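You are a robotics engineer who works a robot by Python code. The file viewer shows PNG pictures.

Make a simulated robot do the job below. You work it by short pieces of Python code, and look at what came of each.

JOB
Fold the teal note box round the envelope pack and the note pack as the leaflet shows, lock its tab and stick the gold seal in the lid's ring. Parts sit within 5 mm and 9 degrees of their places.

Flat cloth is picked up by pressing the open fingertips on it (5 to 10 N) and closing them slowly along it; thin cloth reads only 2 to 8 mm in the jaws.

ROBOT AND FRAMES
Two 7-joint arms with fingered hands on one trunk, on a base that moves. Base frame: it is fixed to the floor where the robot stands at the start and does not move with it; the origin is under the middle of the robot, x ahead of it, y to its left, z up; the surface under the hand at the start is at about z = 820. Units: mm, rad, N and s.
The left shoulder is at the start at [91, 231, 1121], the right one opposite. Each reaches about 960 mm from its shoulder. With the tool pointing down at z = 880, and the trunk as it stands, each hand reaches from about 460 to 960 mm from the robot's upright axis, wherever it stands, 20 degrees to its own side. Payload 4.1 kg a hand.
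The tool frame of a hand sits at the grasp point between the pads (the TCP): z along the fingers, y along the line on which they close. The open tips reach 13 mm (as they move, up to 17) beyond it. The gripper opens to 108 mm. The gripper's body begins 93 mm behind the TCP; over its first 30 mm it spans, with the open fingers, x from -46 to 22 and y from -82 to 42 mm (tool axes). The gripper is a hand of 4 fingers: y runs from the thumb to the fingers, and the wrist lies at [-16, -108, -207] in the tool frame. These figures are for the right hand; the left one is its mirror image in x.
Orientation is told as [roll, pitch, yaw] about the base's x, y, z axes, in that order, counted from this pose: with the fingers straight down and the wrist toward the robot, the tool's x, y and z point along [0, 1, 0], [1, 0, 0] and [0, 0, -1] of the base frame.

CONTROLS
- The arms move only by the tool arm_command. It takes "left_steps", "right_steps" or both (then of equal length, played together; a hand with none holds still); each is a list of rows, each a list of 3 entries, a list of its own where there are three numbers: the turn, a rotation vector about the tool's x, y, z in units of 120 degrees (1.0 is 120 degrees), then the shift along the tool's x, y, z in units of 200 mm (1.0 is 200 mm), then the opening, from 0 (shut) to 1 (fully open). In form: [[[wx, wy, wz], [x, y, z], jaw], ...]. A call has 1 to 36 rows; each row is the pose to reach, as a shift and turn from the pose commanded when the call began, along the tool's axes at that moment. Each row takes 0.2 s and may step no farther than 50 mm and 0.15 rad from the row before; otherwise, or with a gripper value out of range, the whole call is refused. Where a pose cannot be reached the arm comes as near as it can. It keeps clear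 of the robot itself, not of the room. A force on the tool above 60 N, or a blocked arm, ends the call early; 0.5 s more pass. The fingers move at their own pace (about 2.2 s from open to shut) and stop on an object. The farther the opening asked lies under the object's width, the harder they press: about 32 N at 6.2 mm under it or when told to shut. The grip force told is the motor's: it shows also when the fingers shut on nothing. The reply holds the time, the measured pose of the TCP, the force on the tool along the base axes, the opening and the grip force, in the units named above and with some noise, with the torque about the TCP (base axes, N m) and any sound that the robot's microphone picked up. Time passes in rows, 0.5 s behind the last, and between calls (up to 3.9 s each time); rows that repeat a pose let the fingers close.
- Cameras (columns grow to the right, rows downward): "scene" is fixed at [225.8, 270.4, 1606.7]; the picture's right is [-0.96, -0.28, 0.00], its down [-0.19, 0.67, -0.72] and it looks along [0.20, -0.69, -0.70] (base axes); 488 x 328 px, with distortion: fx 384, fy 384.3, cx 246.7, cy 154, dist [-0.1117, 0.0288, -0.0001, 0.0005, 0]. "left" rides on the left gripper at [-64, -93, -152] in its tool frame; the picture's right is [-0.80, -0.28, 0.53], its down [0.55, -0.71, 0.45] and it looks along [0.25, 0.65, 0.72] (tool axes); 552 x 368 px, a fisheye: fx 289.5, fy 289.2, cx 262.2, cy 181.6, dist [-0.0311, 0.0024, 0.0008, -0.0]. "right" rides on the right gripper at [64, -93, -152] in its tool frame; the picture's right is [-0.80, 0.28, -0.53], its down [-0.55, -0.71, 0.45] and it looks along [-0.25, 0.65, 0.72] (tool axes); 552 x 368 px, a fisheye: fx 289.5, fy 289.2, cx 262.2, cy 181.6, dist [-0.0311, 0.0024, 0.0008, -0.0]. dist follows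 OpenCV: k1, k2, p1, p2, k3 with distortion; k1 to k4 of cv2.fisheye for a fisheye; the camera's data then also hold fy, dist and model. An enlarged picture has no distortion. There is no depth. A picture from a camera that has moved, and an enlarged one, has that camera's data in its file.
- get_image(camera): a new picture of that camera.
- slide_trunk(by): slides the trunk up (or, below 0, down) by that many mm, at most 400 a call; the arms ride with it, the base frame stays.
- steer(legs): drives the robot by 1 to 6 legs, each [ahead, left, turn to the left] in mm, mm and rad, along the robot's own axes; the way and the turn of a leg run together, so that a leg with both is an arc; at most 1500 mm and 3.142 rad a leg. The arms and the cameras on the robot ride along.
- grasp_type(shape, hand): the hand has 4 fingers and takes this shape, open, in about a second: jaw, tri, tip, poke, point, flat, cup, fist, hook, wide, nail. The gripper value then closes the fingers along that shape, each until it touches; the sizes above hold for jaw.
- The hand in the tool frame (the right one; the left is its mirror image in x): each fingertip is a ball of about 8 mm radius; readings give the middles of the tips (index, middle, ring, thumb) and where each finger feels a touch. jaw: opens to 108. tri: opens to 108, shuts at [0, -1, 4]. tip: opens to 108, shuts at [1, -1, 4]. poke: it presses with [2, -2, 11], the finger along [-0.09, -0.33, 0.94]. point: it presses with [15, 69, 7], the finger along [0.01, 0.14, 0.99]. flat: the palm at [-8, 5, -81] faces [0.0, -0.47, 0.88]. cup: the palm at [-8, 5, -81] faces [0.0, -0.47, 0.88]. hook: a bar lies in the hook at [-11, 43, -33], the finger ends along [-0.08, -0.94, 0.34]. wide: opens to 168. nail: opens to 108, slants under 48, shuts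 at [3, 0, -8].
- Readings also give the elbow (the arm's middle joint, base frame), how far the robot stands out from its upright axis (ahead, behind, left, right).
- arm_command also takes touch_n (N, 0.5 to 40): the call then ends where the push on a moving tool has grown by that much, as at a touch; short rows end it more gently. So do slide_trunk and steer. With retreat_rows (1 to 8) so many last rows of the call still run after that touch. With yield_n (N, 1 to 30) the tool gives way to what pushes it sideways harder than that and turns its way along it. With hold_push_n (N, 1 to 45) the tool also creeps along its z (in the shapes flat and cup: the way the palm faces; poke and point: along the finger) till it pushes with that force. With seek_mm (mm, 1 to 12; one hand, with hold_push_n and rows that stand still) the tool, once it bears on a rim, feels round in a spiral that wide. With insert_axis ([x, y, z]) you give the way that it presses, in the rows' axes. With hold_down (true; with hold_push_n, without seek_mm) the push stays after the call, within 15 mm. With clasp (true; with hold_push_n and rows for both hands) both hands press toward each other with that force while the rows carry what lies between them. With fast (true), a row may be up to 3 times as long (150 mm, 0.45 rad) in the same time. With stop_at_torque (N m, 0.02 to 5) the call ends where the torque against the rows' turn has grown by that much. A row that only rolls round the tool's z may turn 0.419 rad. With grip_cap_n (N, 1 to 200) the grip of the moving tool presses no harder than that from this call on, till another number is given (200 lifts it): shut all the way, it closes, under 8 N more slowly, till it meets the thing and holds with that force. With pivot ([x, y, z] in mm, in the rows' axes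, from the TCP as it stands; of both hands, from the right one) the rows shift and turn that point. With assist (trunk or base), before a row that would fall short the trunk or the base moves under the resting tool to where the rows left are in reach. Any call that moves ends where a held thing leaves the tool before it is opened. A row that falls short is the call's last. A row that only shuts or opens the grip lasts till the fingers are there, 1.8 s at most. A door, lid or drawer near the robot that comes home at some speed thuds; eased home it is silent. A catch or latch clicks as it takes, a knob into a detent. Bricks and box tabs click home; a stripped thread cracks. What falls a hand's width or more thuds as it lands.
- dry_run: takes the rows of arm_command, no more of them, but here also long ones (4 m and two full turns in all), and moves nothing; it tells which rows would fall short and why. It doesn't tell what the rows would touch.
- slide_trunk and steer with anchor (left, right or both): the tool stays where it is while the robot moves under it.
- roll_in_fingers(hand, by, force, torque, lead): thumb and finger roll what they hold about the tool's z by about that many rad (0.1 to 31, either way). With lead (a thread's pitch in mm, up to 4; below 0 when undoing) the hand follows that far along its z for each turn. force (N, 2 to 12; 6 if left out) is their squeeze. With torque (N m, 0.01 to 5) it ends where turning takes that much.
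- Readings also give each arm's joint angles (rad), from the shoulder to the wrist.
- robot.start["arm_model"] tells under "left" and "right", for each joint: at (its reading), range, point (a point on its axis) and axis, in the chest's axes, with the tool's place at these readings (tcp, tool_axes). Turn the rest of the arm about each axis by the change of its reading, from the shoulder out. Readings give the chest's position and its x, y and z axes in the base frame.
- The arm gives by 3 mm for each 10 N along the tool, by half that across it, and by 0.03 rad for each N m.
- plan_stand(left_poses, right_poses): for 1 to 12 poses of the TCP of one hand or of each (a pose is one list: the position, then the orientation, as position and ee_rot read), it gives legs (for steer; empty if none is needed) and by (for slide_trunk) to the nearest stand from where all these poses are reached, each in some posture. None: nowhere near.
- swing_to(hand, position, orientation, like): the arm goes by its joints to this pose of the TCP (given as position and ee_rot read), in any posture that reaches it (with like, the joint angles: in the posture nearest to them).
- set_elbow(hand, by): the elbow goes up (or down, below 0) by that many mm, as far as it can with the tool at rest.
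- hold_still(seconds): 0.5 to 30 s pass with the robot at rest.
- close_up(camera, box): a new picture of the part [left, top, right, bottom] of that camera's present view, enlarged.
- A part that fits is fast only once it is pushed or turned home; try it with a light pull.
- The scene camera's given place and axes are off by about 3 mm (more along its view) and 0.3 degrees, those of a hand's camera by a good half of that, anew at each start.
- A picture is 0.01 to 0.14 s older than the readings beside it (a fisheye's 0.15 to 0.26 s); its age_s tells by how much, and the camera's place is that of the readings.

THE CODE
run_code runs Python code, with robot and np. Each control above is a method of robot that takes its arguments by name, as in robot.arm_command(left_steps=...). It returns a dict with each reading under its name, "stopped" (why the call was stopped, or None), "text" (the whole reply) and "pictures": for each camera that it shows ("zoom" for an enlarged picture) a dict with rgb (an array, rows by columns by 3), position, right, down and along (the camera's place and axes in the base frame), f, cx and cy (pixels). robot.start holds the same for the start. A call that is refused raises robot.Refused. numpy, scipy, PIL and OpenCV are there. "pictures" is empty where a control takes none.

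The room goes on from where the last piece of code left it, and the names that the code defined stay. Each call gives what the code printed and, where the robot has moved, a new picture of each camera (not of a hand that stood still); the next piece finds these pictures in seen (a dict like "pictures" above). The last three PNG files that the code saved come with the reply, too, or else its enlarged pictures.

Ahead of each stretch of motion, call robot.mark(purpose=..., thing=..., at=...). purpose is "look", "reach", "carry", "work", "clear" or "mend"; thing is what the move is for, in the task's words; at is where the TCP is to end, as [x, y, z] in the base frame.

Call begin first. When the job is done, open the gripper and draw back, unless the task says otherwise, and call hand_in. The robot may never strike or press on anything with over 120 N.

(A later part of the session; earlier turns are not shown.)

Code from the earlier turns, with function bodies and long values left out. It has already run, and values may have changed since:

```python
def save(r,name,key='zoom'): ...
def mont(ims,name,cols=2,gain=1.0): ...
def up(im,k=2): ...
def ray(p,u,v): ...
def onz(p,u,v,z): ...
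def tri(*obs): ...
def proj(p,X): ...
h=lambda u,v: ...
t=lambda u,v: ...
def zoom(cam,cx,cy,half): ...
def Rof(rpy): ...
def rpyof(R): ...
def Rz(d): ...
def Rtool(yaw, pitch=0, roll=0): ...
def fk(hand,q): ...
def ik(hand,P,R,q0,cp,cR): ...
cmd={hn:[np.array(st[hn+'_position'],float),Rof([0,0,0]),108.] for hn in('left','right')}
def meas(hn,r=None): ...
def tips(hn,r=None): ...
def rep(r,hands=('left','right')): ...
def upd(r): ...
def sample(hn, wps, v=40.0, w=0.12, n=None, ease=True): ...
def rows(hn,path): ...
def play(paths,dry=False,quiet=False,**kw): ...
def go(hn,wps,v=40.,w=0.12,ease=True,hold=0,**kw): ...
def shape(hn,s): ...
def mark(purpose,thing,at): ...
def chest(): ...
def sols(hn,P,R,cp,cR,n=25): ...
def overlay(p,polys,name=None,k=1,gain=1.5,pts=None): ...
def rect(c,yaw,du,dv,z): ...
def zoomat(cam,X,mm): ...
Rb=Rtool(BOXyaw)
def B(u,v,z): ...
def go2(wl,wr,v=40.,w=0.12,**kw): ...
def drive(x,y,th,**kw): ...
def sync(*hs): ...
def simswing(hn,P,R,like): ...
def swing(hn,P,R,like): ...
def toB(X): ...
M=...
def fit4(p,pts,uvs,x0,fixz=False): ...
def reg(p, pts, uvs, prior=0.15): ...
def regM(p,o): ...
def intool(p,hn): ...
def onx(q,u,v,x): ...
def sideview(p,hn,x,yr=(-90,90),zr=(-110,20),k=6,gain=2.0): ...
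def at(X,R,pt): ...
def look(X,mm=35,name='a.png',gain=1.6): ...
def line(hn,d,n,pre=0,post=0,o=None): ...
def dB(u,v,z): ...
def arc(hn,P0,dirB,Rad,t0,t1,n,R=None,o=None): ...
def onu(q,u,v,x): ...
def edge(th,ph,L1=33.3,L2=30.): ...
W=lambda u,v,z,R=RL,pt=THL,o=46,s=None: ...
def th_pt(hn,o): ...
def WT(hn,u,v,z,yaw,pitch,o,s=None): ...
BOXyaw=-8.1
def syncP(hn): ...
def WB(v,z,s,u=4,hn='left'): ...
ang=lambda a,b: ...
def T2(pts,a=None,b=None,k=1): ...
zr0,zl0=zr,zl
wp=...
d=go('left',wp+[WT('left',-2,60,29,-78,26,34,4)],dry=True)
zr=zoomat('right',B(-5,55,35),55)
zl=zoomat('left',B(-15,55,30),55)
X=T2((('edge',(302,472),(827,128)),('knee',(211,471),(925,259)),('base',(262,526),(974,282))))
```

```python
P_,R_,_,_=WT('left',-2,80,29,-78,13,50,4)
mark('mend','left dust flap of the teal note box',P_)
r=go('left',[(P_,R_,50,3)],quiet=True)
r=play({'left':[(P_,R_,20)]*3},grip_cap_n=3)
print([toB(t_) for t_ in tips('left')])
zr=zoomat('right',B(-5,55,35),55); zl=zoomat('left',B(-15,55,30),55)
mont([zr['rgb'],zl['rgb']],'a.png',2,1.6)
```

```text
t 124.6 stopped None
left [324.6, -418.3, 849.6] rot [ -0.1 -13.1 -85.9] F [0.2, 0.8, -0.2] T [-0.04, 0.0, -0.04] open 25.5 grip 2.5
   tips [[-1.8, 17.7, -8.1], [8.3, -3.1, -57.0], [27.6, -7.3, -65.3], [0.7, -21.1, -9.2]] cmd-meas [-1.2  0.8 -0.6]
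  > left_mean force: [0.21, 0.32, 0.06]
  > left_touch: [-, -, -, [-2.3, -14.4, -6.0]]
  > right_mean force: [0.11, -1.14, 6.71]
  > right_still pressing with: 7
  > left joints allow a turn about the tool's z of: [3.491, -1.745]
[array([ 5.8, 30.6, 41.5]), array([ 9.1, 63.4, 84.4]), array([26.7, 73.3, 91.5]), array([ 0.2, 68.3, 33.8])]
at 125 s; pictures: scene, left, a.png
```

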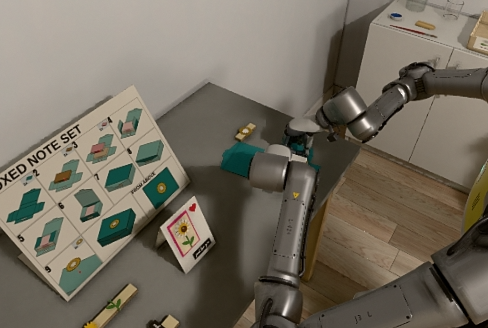

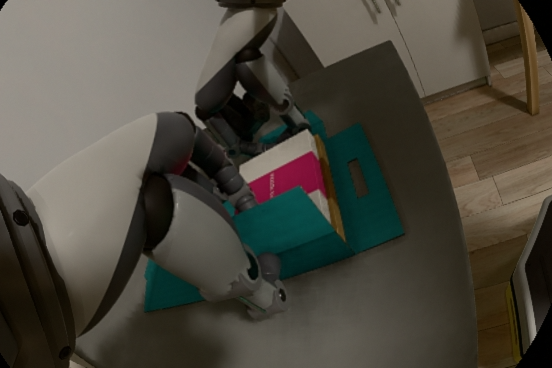

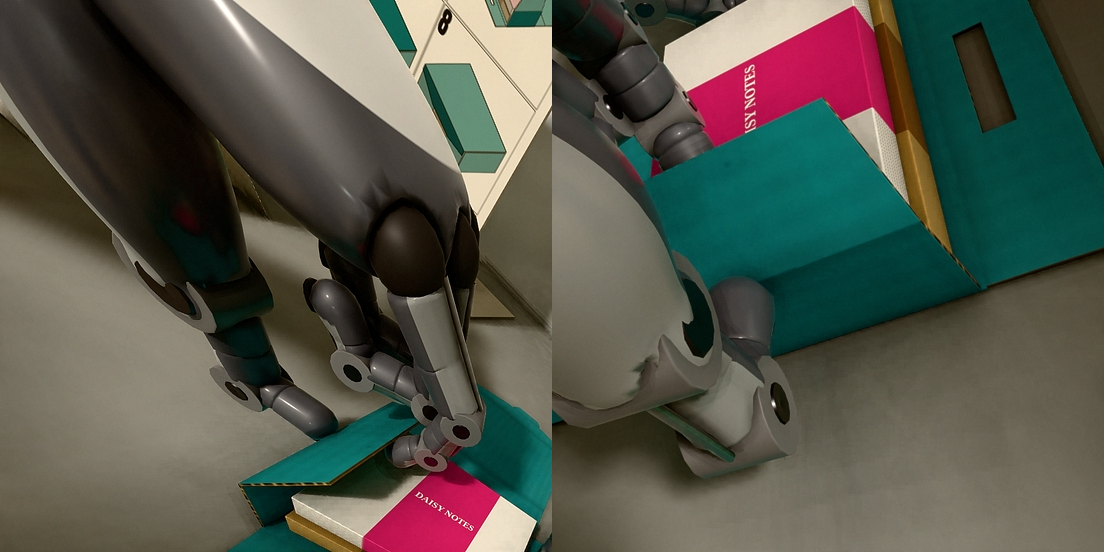

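```python
X=T2((('edge',(330,484),(823,99)),('knee',(241,486),(922,220)),('base',(262,526),(980,287))))
print(ang(X['base'],X['knee']),ang(X['knee'],X['edge']))
```

```text
edge [-33.9  36.   50.5] 0.8
knee [-44.4  62.5  33. ] 0.7
base [-44.3  62.3   2.4] 0.8
89.65086137058333 146.63128982593474
at 125 s; pictures: none, as the robot has not moved
```

```python
wp=[WT('left',-2,73,29,-78,15,48,2.0),WT('left',-2,60,29.5,-78,15,48,3)]
mark('work','side wall of the teal note box',wp[-1][0])
P_,R_,_=cmd['left']
r=play({'left':[(P_,R_,48),(P_,R_,48)]+sample('left',[(w_[0],w_[1],48,w_[3]) for w_ in wp])[0:0]+[(p,r_,48) for p,r_,_ in sample('left',wp)]})
print([toB(t_) for t_ in tips('left')])
zr=zoomat('right',B(-15,50,25),50); zl=zoomat('left',B(-15,50,25),55)
mont([zr['rgb'],zl['rgb']],'a.png',2,1.6)
```

```text
t 128.3 stopped None
left [322.3, -436.5, 850.3] rot [ -0.3 -15.1 -85.9] F [0.7, -0.3, 0.1] T [0.01, 0.0, -0.02] open 48.3 grip 0.0
   tips [[0.2, 31.2, -8.2], [9.2, -4.2, -51.4], [26.4, -8.7, -60.7], [2.4, -32.2, -8.8]] cmd-meas [-1.6 -0.1 -0.7]
  > left_touch: [-, -, -, [-2.4, -29.2, -0.2]]
  > right_still pressing with: 7
  > left joints allow a turn about the tool's z of: [3.491, -1.745]
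[array([10.7,  0.4, 46.3]), array([10.2, 46.7, 78.8]), array([25.6, 57. , 86.5]), array([-0.1, 60.9, 30.4])]
at 128 s; pictures: scene, left, a.png
```

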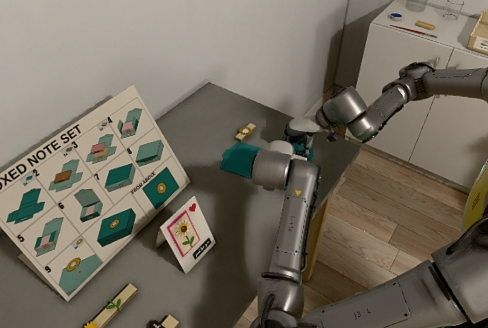

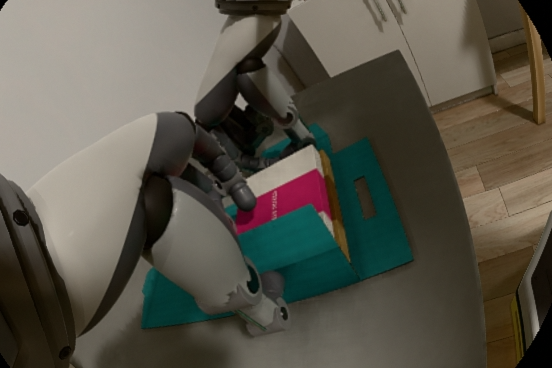

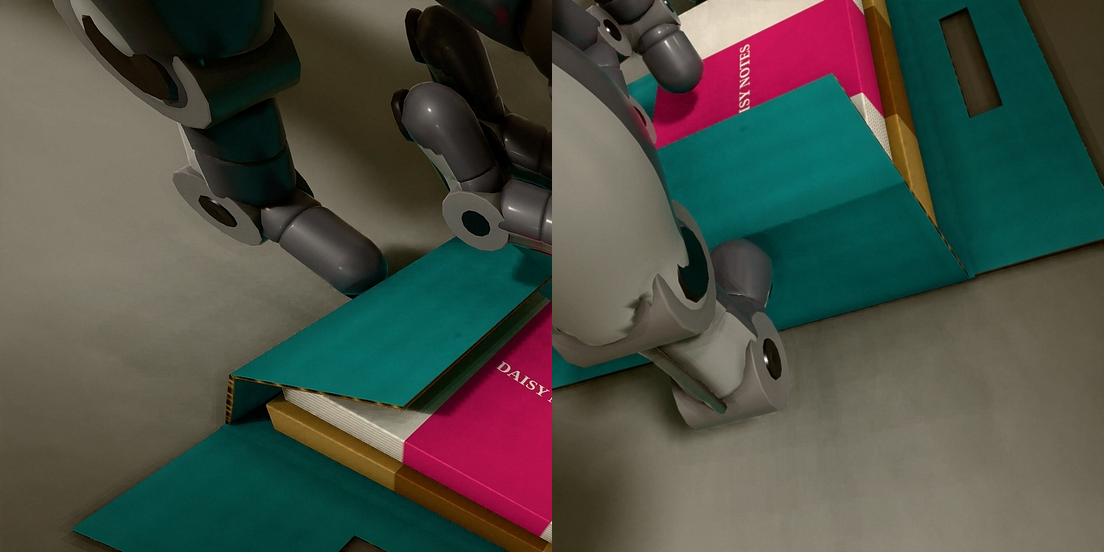

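```python
X=T2((('edge',(405,407),(833,74)),('knee',(232,376),(904,180)),('base',(229,423),(968,277))))
print(ang(X['base'],X['knee']),ang(X['knee'],X['edge']))
print(toB(onz(zr,404,440,848.5)),toB(onz(zr,73,531,823)))
```

```text
edge [-35.2  22.1  40.5] 0.1
knee [-45.5  53.   33.5] 0.1
base [-45.2  61.2   3. ] 0.0
104.93931268970861 167.2688573899778
[-37.2  20.5  28.5] [-79.6  60.9   3. ]
at 128 s; pictures: none, as the robot has not moved
```

```python
RH=Rtool(BOXyaw-88,0)
PH=B(-67,27,12)
RR=Rtool(BOXyaw+55,4)
THR=np.array([-1.8,-30.8,-8.4])
PRs=at(B(17,-142,21),RR,THR)
syncP('right');cmd['right'][2]=0
wl=[WT('left',-2,88,32,-78,15,48,8),WT('left',-8,98,78,-80,10,48,14),(B(-62,42,72),RH,10,18),(PH,RH,0,16)]
wr=[(B(0,-88,22),Rb,12,7),(PRs+[0,0,14],Rtool(BOXyaw+40,3),46,8),(PRs,RR,46,5)]
d=go2(wl,wr,dry=True)
if 'short' not in d['text']:
    mark('reach','right side flap of the teal note box',PRs)
    r=go2(wl,wr,grip_cap_n=10);print(r['right_joint angles'],r['right_elbow'],r['left_elbow'])
    print([toB(t_) for t_ in tips('right')],[toB(t_) for t_ in tips('left')])
zr=zoomat('right',B(-10,-85,0),85); zl=zoomat('left',B(-40,0,5),75)
mont([up(zr['rgb'])],'a.png',1,1.6);mont([zl['rgb']],'b.png',1,1.6)
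```

```text
every row is in reach
left fingertips at the last pose, as now bent (base frame): [[249.0, -458.0, 841.0], [262.0, -424.0, 884.0], [280.0, -422.0, 893.0], [258.0, -395.0, 842.0]]
right fingertips at the last pose, as now bent (base frame): [[330.0, -575.0, 839.0], [333.0, -593.0, 893.0], [343.0, -608.0, 901.0], [325.0, -584.0, 839.0]]
t 132.8 stopped None
left [252.3, -428.9, 830.8] rot [  0.   -0.3 -96. ] F [0.6, -0.1, 0.7] T [0.02, 0.01, 0.0] open 0.0 grip 9.9
   tips [[-2.1, 6.0, -8.0], [8.8, -4.1, -60.7], [26.9, -6.8, -68.4], [-3.0, -4.8, -9.0]] cmd-meas [-0.9  1.8  1.2]
right [331.1, -582.1, 830.8] rot [-0.1 -4.2 46.6] F [0.5, -1.0, -0.7] T [0.01, 0.01, -0.02] open 45.1 grip 0.1
   tips [[-0.5, 29.6, -7.4], [-9.0, -4.0, -50.7], [-27.0, -7.7, -59.4], [-1.4, -30.9, -9.1]] cmd-meas [-0.3 -0.1  4. ]
  > left joints allow a turn about the tool's z of: [3.491, -1.396]
  > right joints allow a turn about the tool's z of: [2.618, -3.142]
[0.963, 0.998, -1.171, 1.986, 1.215, -0.735, 0.072] [-33.9, -867.7, 1076.2] [250.2, 14.3, 969.3]
[array([ 50.9, -91.8,  20.3]), array([  36.6, -126.6,   61.1]), array([  48.8, -140.6,   69.5]), array([  16.7, -141.7,   17.6])] [array([-67.7,  19.3,  18.8]), array([-57.2,  30.1,  71.5]), array([-39.2,  33.5,  79.2]), array([-69. ,  30.1,  19.8])]
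at 133 s; pictures: scene, right, left, a.png, b.png
```

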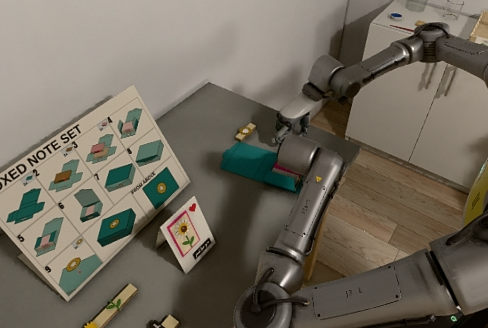

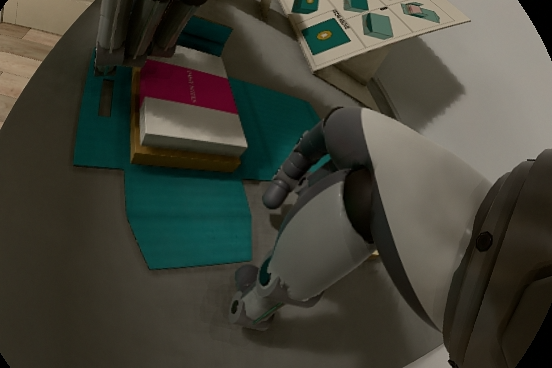

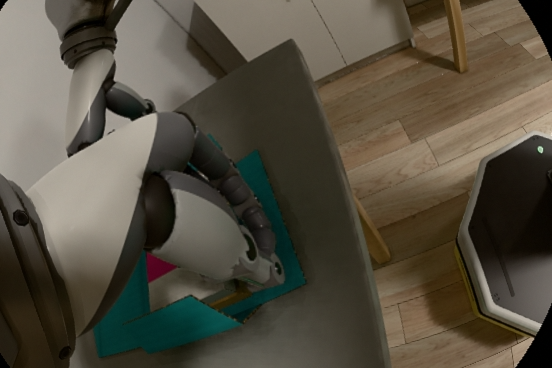

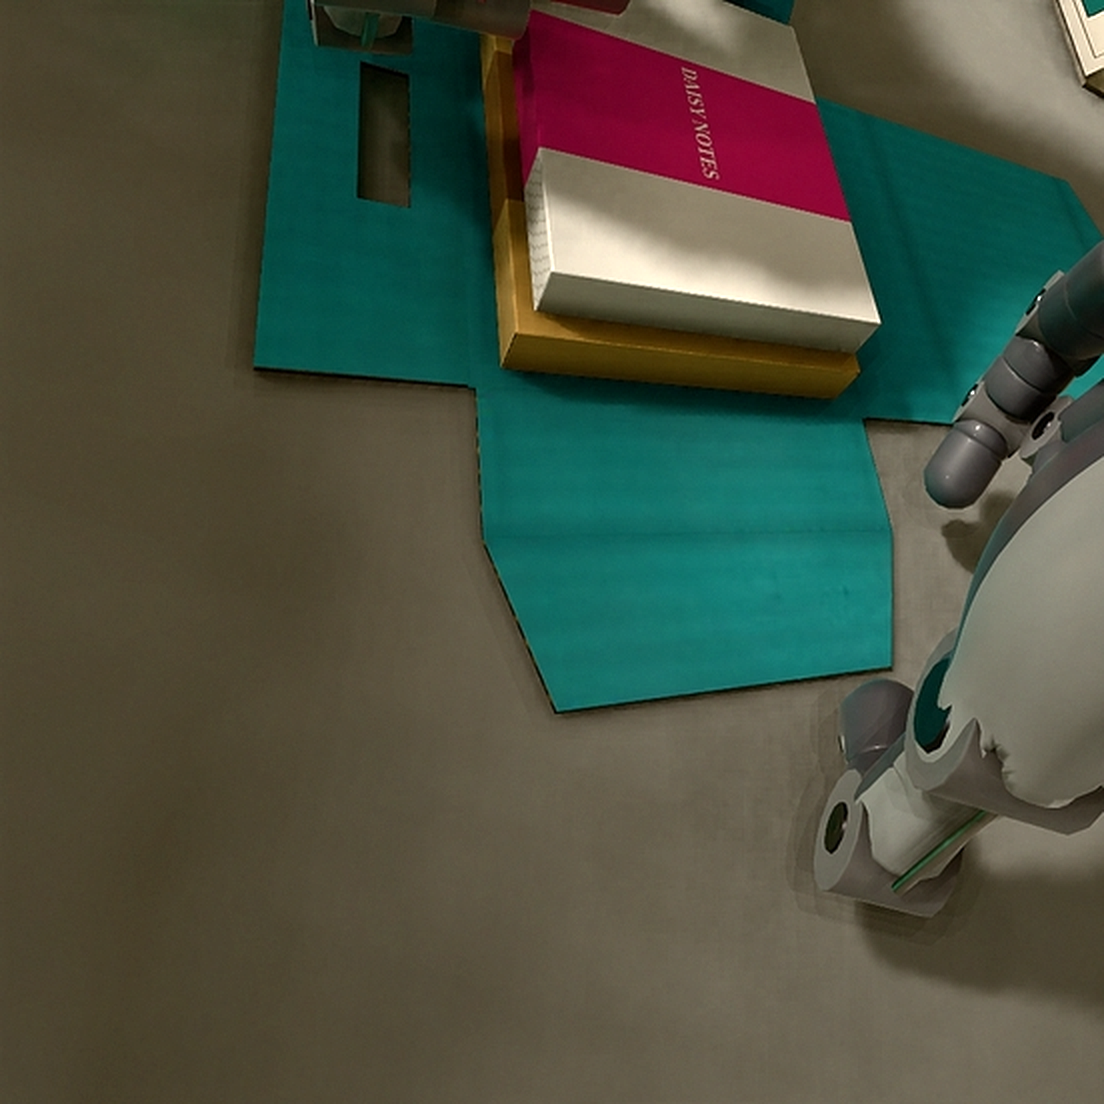

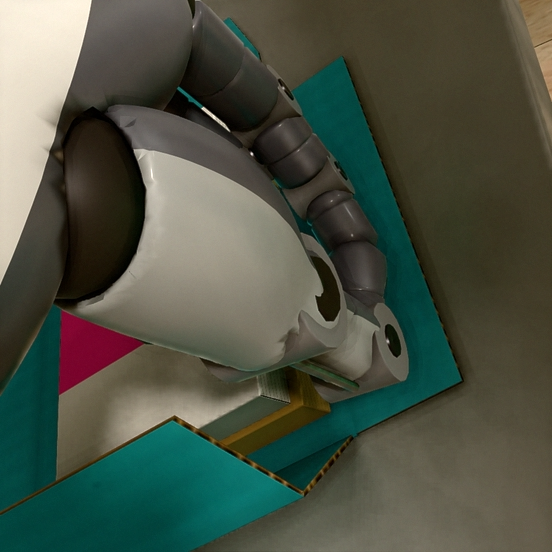

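```python
o={'frontR':(254,367),'baseFR':(475,387),'baseBR':(863,419),'dustRF':(556,711),'dustRB':(893,666),'wallRF':(484,541),'wallRB':(892,530),'slot2':(357,198),'slot3':(411,207),'slot1':(360,62),'slot4':(408,75)}
fr=fit4(zr,[M[k]+(1.5,) for k in o],[h(*v) for v in o.values()],[316,-459,820,-8.5],False);print(fr)
eR=[toB(onz(zr,*h(*o[k]),821.5)) for k in('dustRF','dustRB','baseFR','baseBR')];print(eR)
cR_=regM(zr,o)
print('note',onz(cR_,*h(551,271),27),onz(cR_,*h(881,323),27),'env',onz(cR_,*h(503,367),1.5),onz(cR_,*h(835,397),1.5))
mark('work','teal note box',PH-[0,0,10])
r=play({'left':[(PH,RH,0)]*8},hold_push_n=13,hold_down=True)
```

```text
(array([ 310.3, -462.3,  820. ,   -8. ]), np.float64(2.85241785444407))
[array([ -38.5, -125.7,    1.5]), array([  31.3, -125.6,    1.5]), array([-48.6, -62.1,   1.5]), array([ 41. , -62.4,   1.5])]
reg shift [ 3.7 -0.5 -0.4] rot deg [-0.  -0.3 -0.2] res 3.1
note [-37.  -52.8  27. ] [ 37.1 -52.2  27. ] env [-40.  -57.6   1.5] [ 37.6 -57.1   1.5]
t 134.9 stopped None
left [251.8, -429.4, 820.7] rot [ -0.1  -0.5 -96.1] F [-0.4, 0.8, 12.2] T [-0.03, 0.12, -0.01] open 0.0 grip 9.1
   tips [[-4.1, 6.0, -9.7], [9.4, -1.3, -64.2], [26.8, -5.6, -70.0], [-3.2, -4.7, -9.6]] cmd-meas [0. 0. 0.]
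  > left_mean force: [0.3, -0.05, 9.13]
  > left_still pressing with: 13
  > left_touch: [[-4.0, 2.4, -3.8], -, -, -]
  > right_mean force: [-0.15, -0.12, -0.21]
  > left joints allow a turn about the tool's z of: [3.491, -1.396]
at 135 s; pictures: scene, left
```

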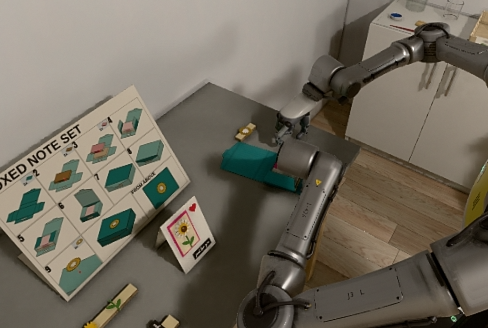

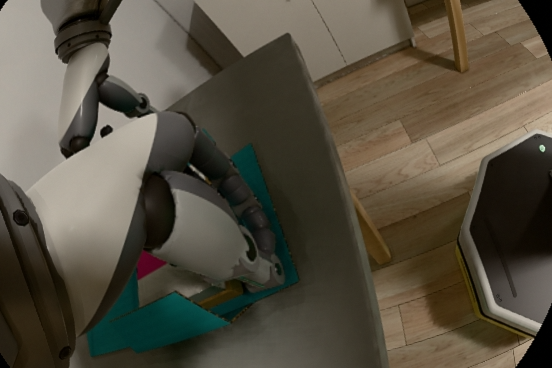

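```python
syncP('right')
P1=at(B(13,-138.5,13),RR,THR)
mark('reach','right side flap of the teal note box',P1+dB(0,9,-3))
pth=sample('right',[(P1,RR,46,3)])
r=play({'right':pth},quiet=True)
r=play({'right':line('right',dB(0,9.5,0),6,pre=4)},hold_push_n=2)
print([toB(t_) for t_ in tips('right')])
look(B(13,-125,5),30)
```

```text
t 138.5 stopped None
right [329.5, -570.1, 823.4] rot [-0.1 -4.2 46.9] F [0.7, -5.3, 3.1] T [-0.08, 0.05, 0.1] open 46.7 grip 0.0
   tips [[-0.5, 29.6, -7.4], [-9.0, -4.0, -50.7], [-27.0, -7.7, -59.4], [-1.8, -33.8, -9.2]] cmd-meas [0. 0. 0.]
  > left_still pressing with: 13
  > left_touch: [[-4.2, 0.5, -4.2], -, -, -]
  > right_touch: [-, -, -, [2.7, -30.9, 1.0]]
  > right joints allow a turn about the tool's z of: [2.618, -3.142]
[array([ 47.5, -80.1,  12.9]), array([  33.4, -115. ,   53.7]), array([  45.7, -128.8,   62.1]), array([  12.3, -132.7,   10.1])]
at 138 s; pictures: scene, right, a.png
```

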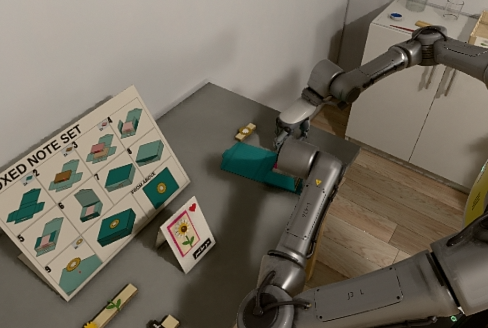

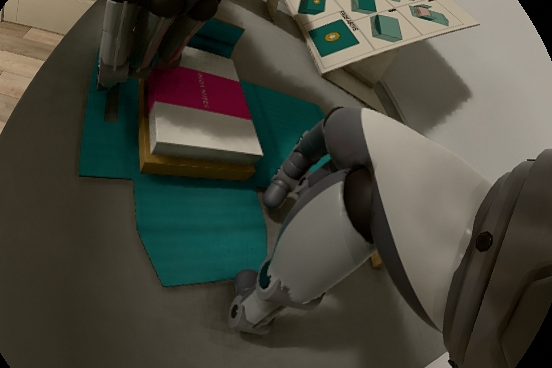

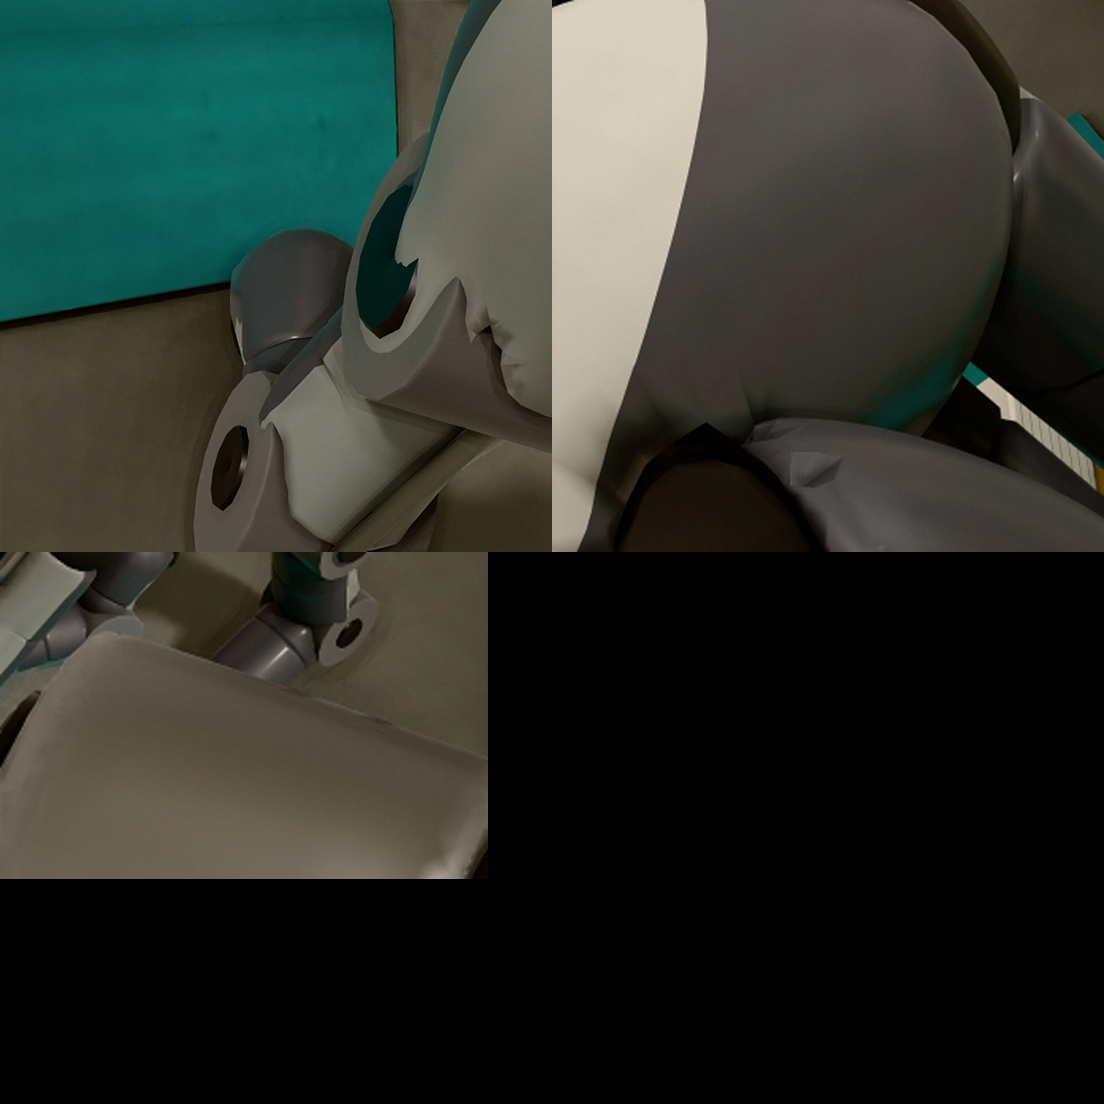

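```python
P0R=cmd['right'][0].copy()
mark('work','right side flap of the teal note box',P0R+[0,0,13])
r=play({'right':line('right',dB(0,0.4,13),6)})
print([toB(t_) for t_ in tips('right')])
zr=zoomat('right',B(-15,-100,5),50);mont([zr['rgb']],'a.png',1,1.8)
```

```text
t 140.2 stopped None
right [329.2, -569.6, 836.1] rot [-0.2 -4.2 46.9] F [0.6, -7.6, 0.6] T [0.0, 0.03, 0.15] open 45.4 grip 0.0
   tips [[-0.5, 29.6, -7.4], [-9.0, -4.0, -50.7], [-27.0, -7.7, -59.4], [-1.2, -29.1, -9.5]] cmd-meas [ 0.4 -0.1  0.3]
  > left_still pressing with: 13
  > left_touch: [[-3.3, 0.4, -4.5], -, -, -]
  > right_touch: [-, -, -, [2.8, -26.8, 0.0]]
  > right joints allow a turn about the tool's z of: [2.618, -3.142]
[array([ 47.1, -79.6,  25.6]), array([  33. , -114.5,   66.4]), array([  45.2, -128.3,   74.9]), array([  14.1, -128.1,   23.5])]
at 140 s; pictures: scene, right, a.png
```

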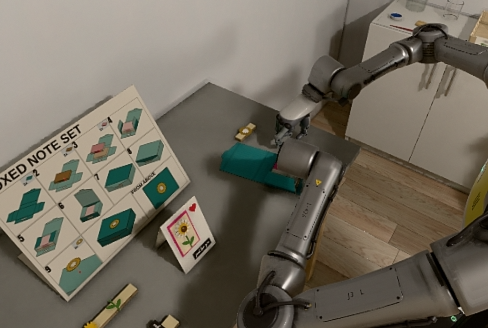

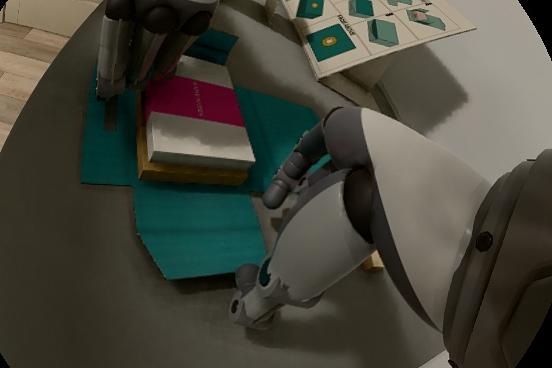

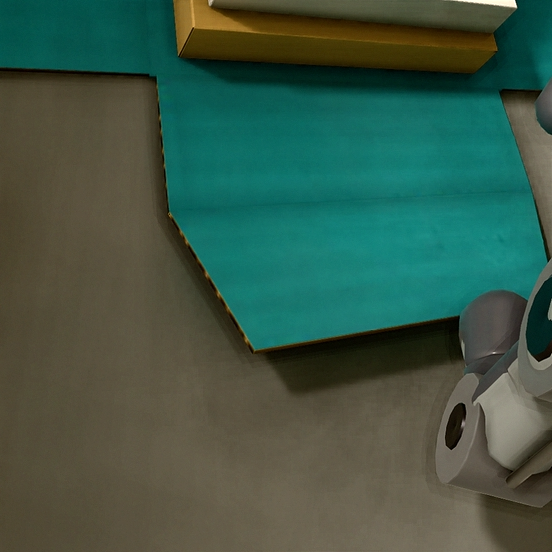

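```python
def inB(p):
    q=dict(p);Rm=Rz(-BOXyaw);q['position']=toB(p['position'])
    for k in('right','down','along'): q[k]=Rm@np.array(p[k])
    return q
q=inB(zr);b0=onz(q,157,76,1.5);print(b0,onx(q,171,213,b0[0]),onx(q,253,350,b0[0]+10),onz(q,499,91,1.5))
```

```text
[-45.2 -60.6   1.5] [-45.2 -93.6   6.4] [ -35.2 -123.2   15.3] [ 44.9 -59.8   1.5]
at 140 s; pictures: none, as the robot has not moved
```

```python
Pn=cmd['right'][0].copy();c0=np.array([118.4,13.])
def CR(v,z,s): return (Pn+dB(0,-(v-c0[0]),z-c0[1]),RR,46,s)
wp=[CR(120.5,18,2),CR(116,25,3),CR(104,35,5),CR(86,44,5)]
mark('work','right side flap of the teal note box',wp[-1][0])
r=go('right',wp,touch_n=4)
print([toB(t_) for t_ in tips('right')])
zr=zoomat('right',B(-15,-75,20),65);mont([up(zr['rgb'])],'a.png',1,1.8)
```

```text
t 143.7 stopped None
right [333.1, -536.0, 867.4] rot [-0.1 -4.2 46.7] F [0.0, 0.1, 0.4] T [0.01, -0.04, -0.01] open 46.6 grip 0.1
   tips [[-0.5, 29.6, -7.4], [-9.0, -4.0, -50.7], [-27.0, -7.7, -59.4], [-1.7, -30.9, -9.2]] cmd-meas [ 1.  -1.6  0. ]
  > left_still pressing with: 13
  > left_touch: [[-3.9, 1.3, -3.8], -, -, -]
  > right joints allow a turn about the tool's z of: [2.443, -3.316]
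[array([ 46.4, -45.9,  57. ]), array([ 32.1, -80.7,  97.7]), array([ 44.3, -94.6, 106.1]), array([ 12.5, -96. ,  54.3])]
at 144 s; pictures: scene, right, a.png
```

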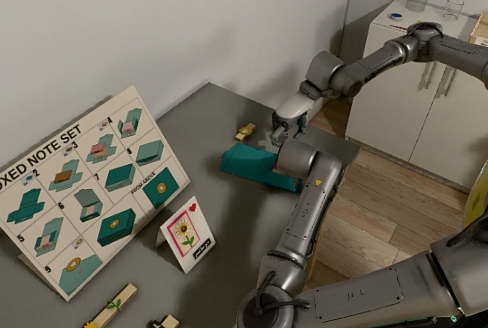

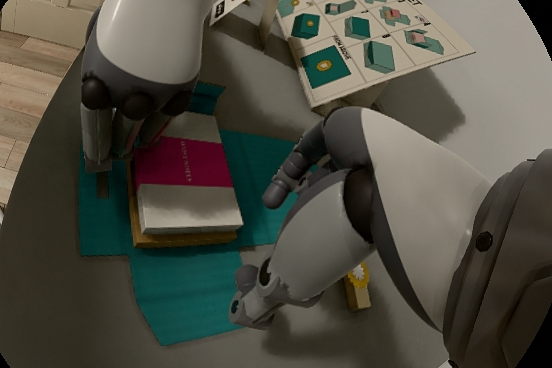

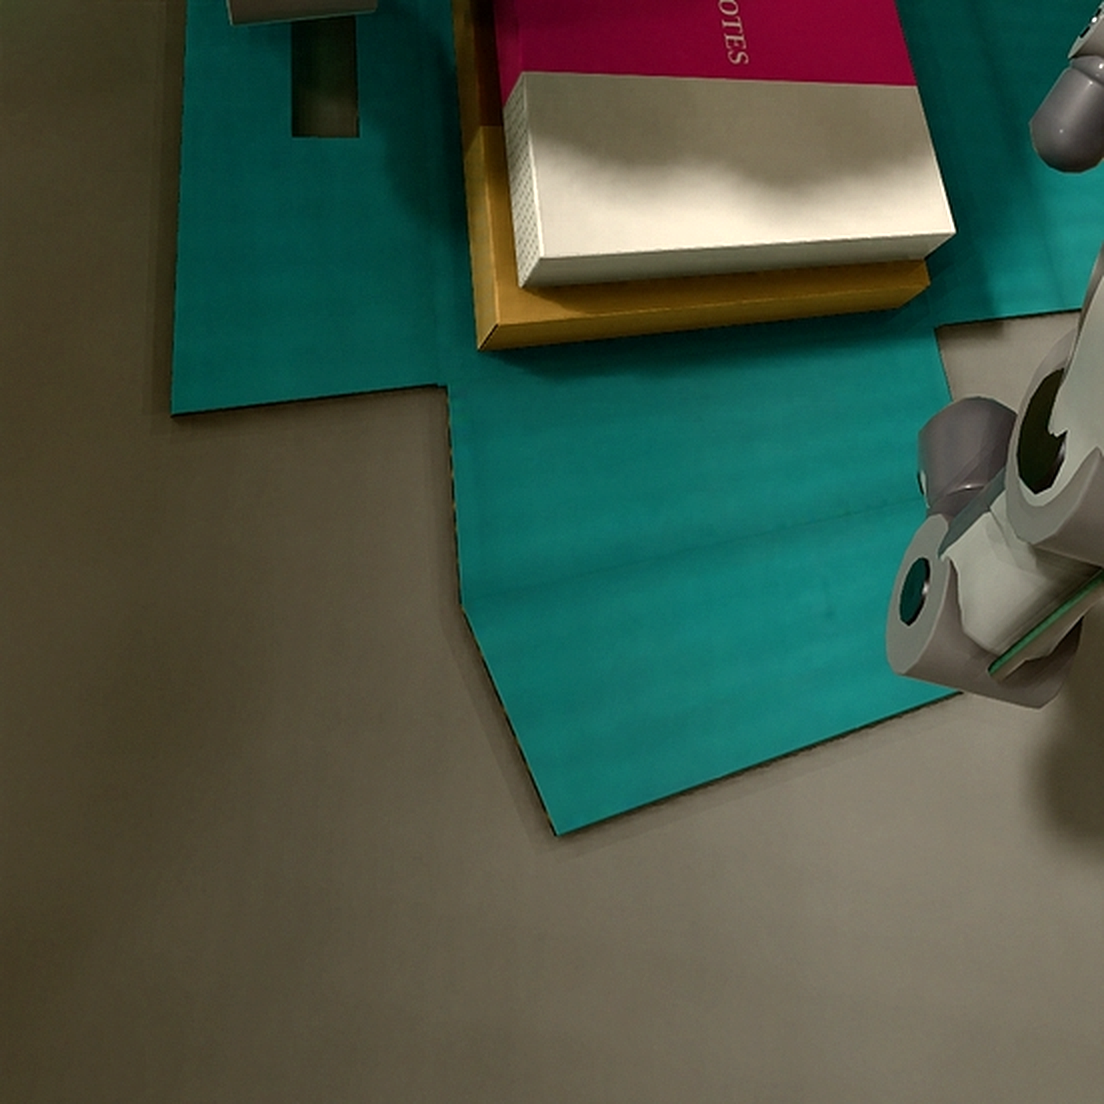

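```python
o={'frontR':(172,413),'baseFR':(446,385),'baseBR':(935,324),'slot2':(291,138),'slot3':(359,137)}
fr=fit4(zr,[M[k]+(1.5,) for k in o],[h(*v) for v in o.values()],[316,-459,820,-8.5],True);print(fr)
BOXR=fr[0].copy()
BOX=np.array([BOXR[0],BOXR[1],820]);BOXyaw=BOXR[3]
q=inB(zr)
for z in (1.5,3,4.5,6): print(z,onz(q,*h(463,606),z),onz(q,*h(555,833),z),onz(q,*h(960,691),z))
print(q['position'],[toB(t_) for t_ in tips('right')])
print('note',onz(q,*h(541,259),27),onz(q,*h(955,232),27),'env',onz(q,*h(478,350),1.5))
zs=zoomat('scene',B(20,-120,5),40);z2=zoomat('right',B(-30,-115,2),22);mont([zs['rgb'],z2['rgb']],'a.png',2,2.0)
```

```text
(array([ 313.5, -460.7,  820. ,   -6.9]), np.float64(1.4403139062861783))
1.5 [-44.6 -94.8   1.5] [ -35.  -126.2    1.5] [  32.1 -126.7    1.5]
3 [-44.9 -95.    3. ] [ -35.4 -126.2    3. ] [  31.2 -126.6    3. ]
4.5 [-45.2 -95.2   4.5] [ -35.8 -126.1    4.5] [  30.3 -126.5    4.5]
6 [-45.5 -95.4   6. ] [ -36.2 -126.     6. ] [  29.4 -126.5    6. ]
[ -83.9 -117.4  193.5] [array([ 46.1, -49.4,  57. ]), array([ 31.1, -83.9,  97.7]), array([ 43. , -98.1, 106.1]), array([ 11.2, -98.8,  54.3])]
note [-36.5 -52.8  27. ] [ 37.8 -52.2  27. ] env [-40.1 -57.6   1.5]
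at 144 s; pictures: a.png
```

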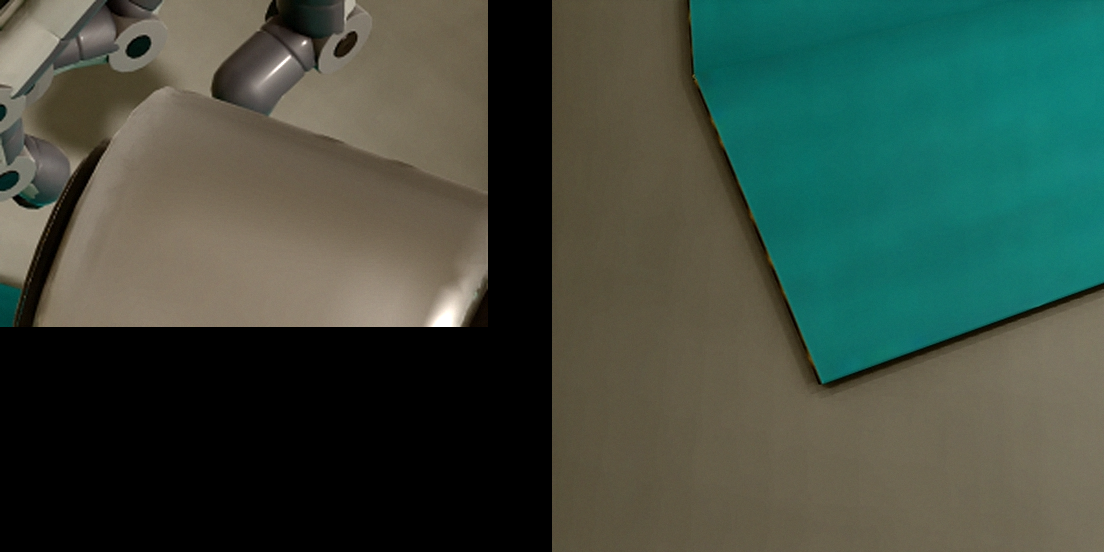

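```python
RR=Rtool(BOXyaw+55,4)
P1=at(B(4,-138.5,13),RR,THR)
mark('mend','right side flap of the teal note box',P1+dB(0,8,-3))
r=go('right',[(at(B(6,-128,38),RR,THR),RR,46,14),(at(B(4,-140,22),RR,THR),RR,46,9),(P1,RR,46,4)],quiet=True)
r=play({'right':line('right',dB(0,8.3,0),5,pre=4)},hold_push_n=1.5)
print([toB(t_) for t_ in tips('right')],toB(meas('right')[0]+meas('right')[1]@THR))
zr=zoomat('right',B(-15,-100,5),50);mont([zr['rgb']],'a.png',1,1.8)
```

```text
t 148.1 stopped None
right [320.0, -565.1, 821.9] rot [-0.1 -4.1 47.9] F [0.4, -3.0, 0.4] T [-0.02, 0.04, 0.07] open 46.4 grip 0.0
   tips [[-0.5, 29.6, -7.4], [-9.0, -4.0, -50.7], [-27.0, -7.7, -59.4], [-2.5, -32.5, -8.2]] cmd-meas [0. 0. 0.]
  > left_still pressing with: 13
  > left_touch: [[-4.1, 1.1, -3.9], -, -, -]
  > right_touch: [-, -, -, [-2.0, -30.0, -1.4]]
  > right joints allow a turn about the tool's z of: [2.618, -3.316]
[array([ 36.1, -79.4,  11.4]), array([  21.9, -114.2,   52.2]), array([  34.1, -128.1,   60.6]), array([   2. , -131.3,    7.7])] [   2.4 -129.5    8.1]
at 148 s; pictures: scene, right, a.png
```

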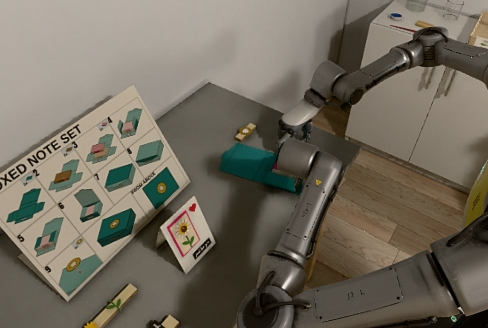

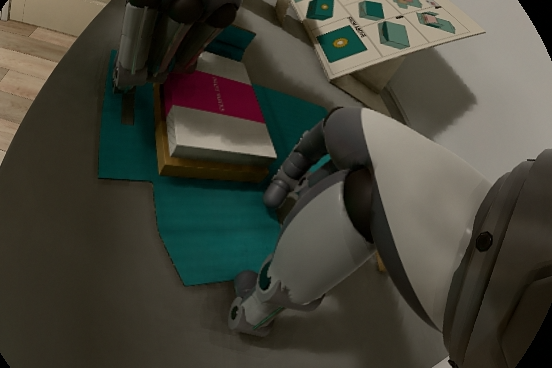

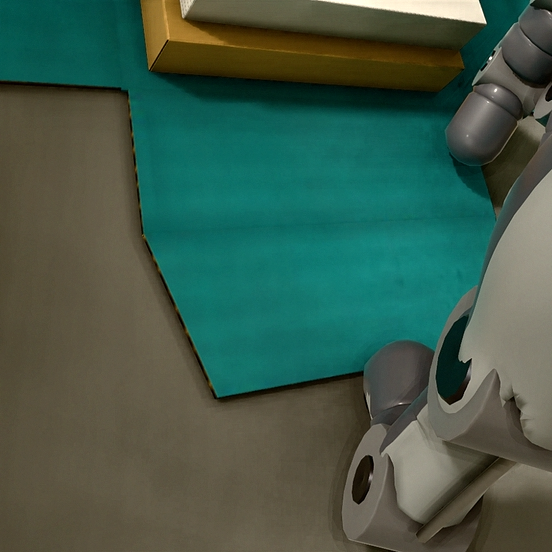

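```python
NCR=THR+[5,3.2,10.5]
C0=cmd['right'][0]+RR@NCR
def CR(dv,dz,pitch,s,o=46):
    R=Rtool(BOXyaw+55,pitch);return (at(C0+dB(0,dv,dz),R,NCR),R,o,s)
wp=[CR(1.3,6,-2,2),CR(3.3,12,-7.5,2),CR(6.3,18,-6,2.5),CR(12,26,-1,3.5),CR(21,35,3,5),CR(38,44,4,5)]
pth=sample('right',wp,w=0.04)
for p,R_,_ in pth[::2]: print(toB(p+R_@NCR),'idx nail',toB(p+R_@[0,26,1.5]),'DIP',toB(p+R_@[0,44,-16]))
mark('mend','right side flap of the teal note box',wp[-1][0])
r=play({'right':pth},touch_n=9)
print([toB(t_) for t_ in tips('right')])
zr=zoomat('right',B(-15,-75,20),65);mont([up(zr['rgb'])],'a.png',1,1.8)
```

```text
[   0.7 -123.2   -0.6] idx nail [ 34.  -81.2   2.3] DIP [ 43.9 -67.1  20.5]
[   0.7 -122.5    2.7] idx nail [ 34.  -80.4   2.5] DIP [ 44.5 -65.4  19.7]
[   0.7 -121.3    6.5] idx nail [ 34.  -79.4   2.9] DIP [ 45.  -63.5  18.9]
[   0.7 -119.7   10.7] idx nail [ 33.8 -77.9   4.5] DIP [ 45.3 -61.5  19.6]
[   0.7 -117.7   14.8] idx nail [ 33.9 -75.9   9.5] DIP [ 45.2 -59.7  25. ]
[   0.7 -114.9   19.2] idx nail [ 34.  -72.9  16.4] DIP [ 44.9 -57.3  32.7]
[   0.7 -111.    24.5] idx nail [ 34.  -68.9  24.4] DIP [ 44.5 -54.   41.7]
[   0.7 -105.1   30.9] idx nail [ 34.  -63.   33.3] DIP [ 44.  -48.8  51.4]
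[  0.7 -98.7  35.6] idx nail [ 34.  -56.7  39.3] DIP [ 43.7 -42.8  57.8]
[  0.7 -92.2  39.3] idx nail [ 33.9 -50.3  43.3] DIP [ 43.6 -36.5  61.9]
[  0.7 -85.5  41.9] idx nail [ 33.9 -43.5  46.2] DIP [ 43.5 -29.8  64.9]
t 152.8 stopped None
right [325.2, -526.7, 868.6] rot [ 0.1 -4.1 48. ] F [-0.3, -0.8, 1.2] T [0.02, 0.01, 0.05] open 46.8 grip 0.0
   tips [[-0.5, 29.6, -7.4], [-9.0, -4.0, -50.7], [-27.0, -7.7, -59.4], [-1.7, -32.3, -9.1]] cmd-meas [-0.6 -0.7 -2.7]
  > left_still pressing with: 13
  > left_touch: [[-4.6, 0.6, -4.0], -, -, -]
  > right_touch: [-, -, -, [2.3, -28.9, 1.4]]
  > right joints allow a turn about the tool's z of: [2.443, -3.316]
[array([ 36.6, -40.7,  58.1]), array([ 22.6, -75.6,  98.9]), array([ 34.9, -89.5, 107.2]), array([  2.1, -92. ,  55.3])]
at 153 s; pictures: scene, right, a.png
```

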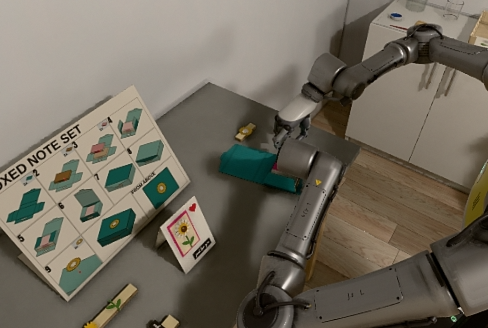

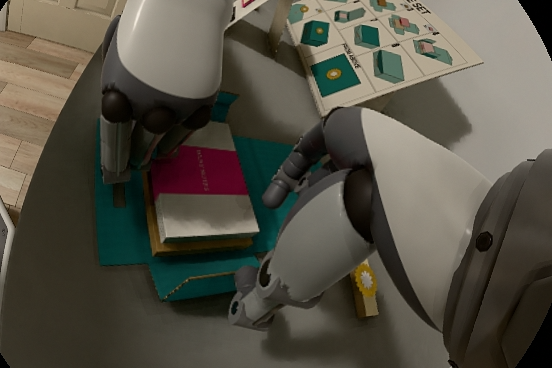

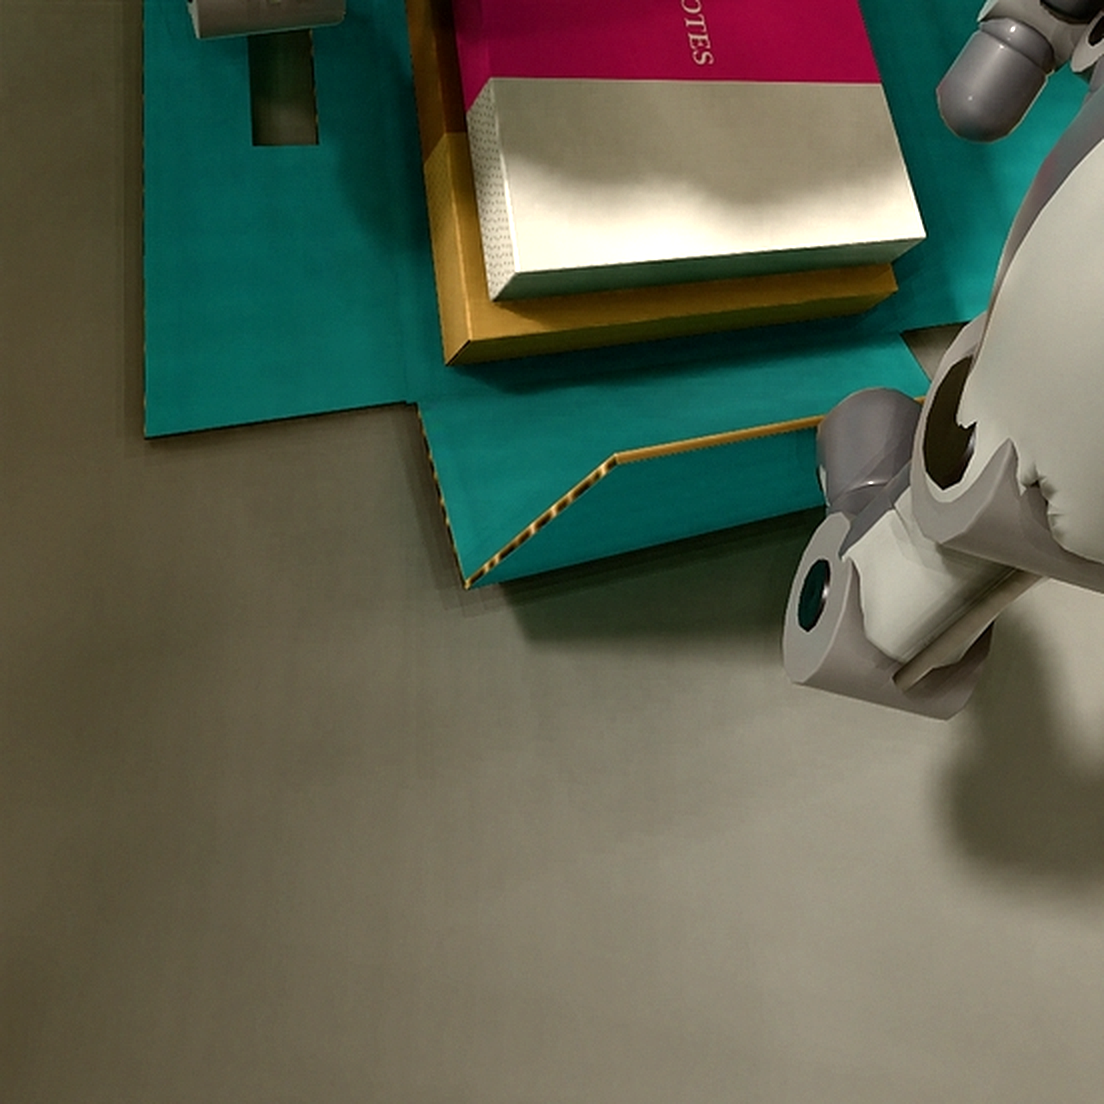

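```python
def NR(v,z,s,pitch=4,u=1):
    R=Rtool(BOXyaw+55,pitch);return (at(B(u,-v,z),R,NCR),R,46,s)
syncP('right')
print(toB(cmd['right'][0]+RR@NCR))
wp=[NR(76,38.5,3),NR(66,30.5,3)]
mark('work','right dust flap of the teal note box',wp[-1][0])
r=go('right',wp,touch_n=5)
zr=zoomat('right',B(-15,-70,20),55);mont([up(zr['rgb'])],'a.png',1,1.8)
```

```text
[  1.2 -84.7  44.6]
t 155.4 stopped None
right [326.7, -507.6, 852.2] rot [ 0.2 -4.1 48. ] F [0.2, 0.8, -0.7] T [-0.03, 0.0, -0.02] open 45.6 grip 0.1
   tips [[-0.5, 29.6, -7.4], [-9.0, -4.0, -50.7], [-27.0, -7.7, -59.4], [-2.0, -31.1, -9.1]] cmd-meas [ 0.5 -0.5  2.3]
  > left_still pressing with: 13
  > left_touch: [[-3.7, 1.3, -4.5], -, -, -]
  > right joints allow a turn about the tool's z of: [2.443, -3.316]
at 155 s; pictures: scene, right, a.png
```

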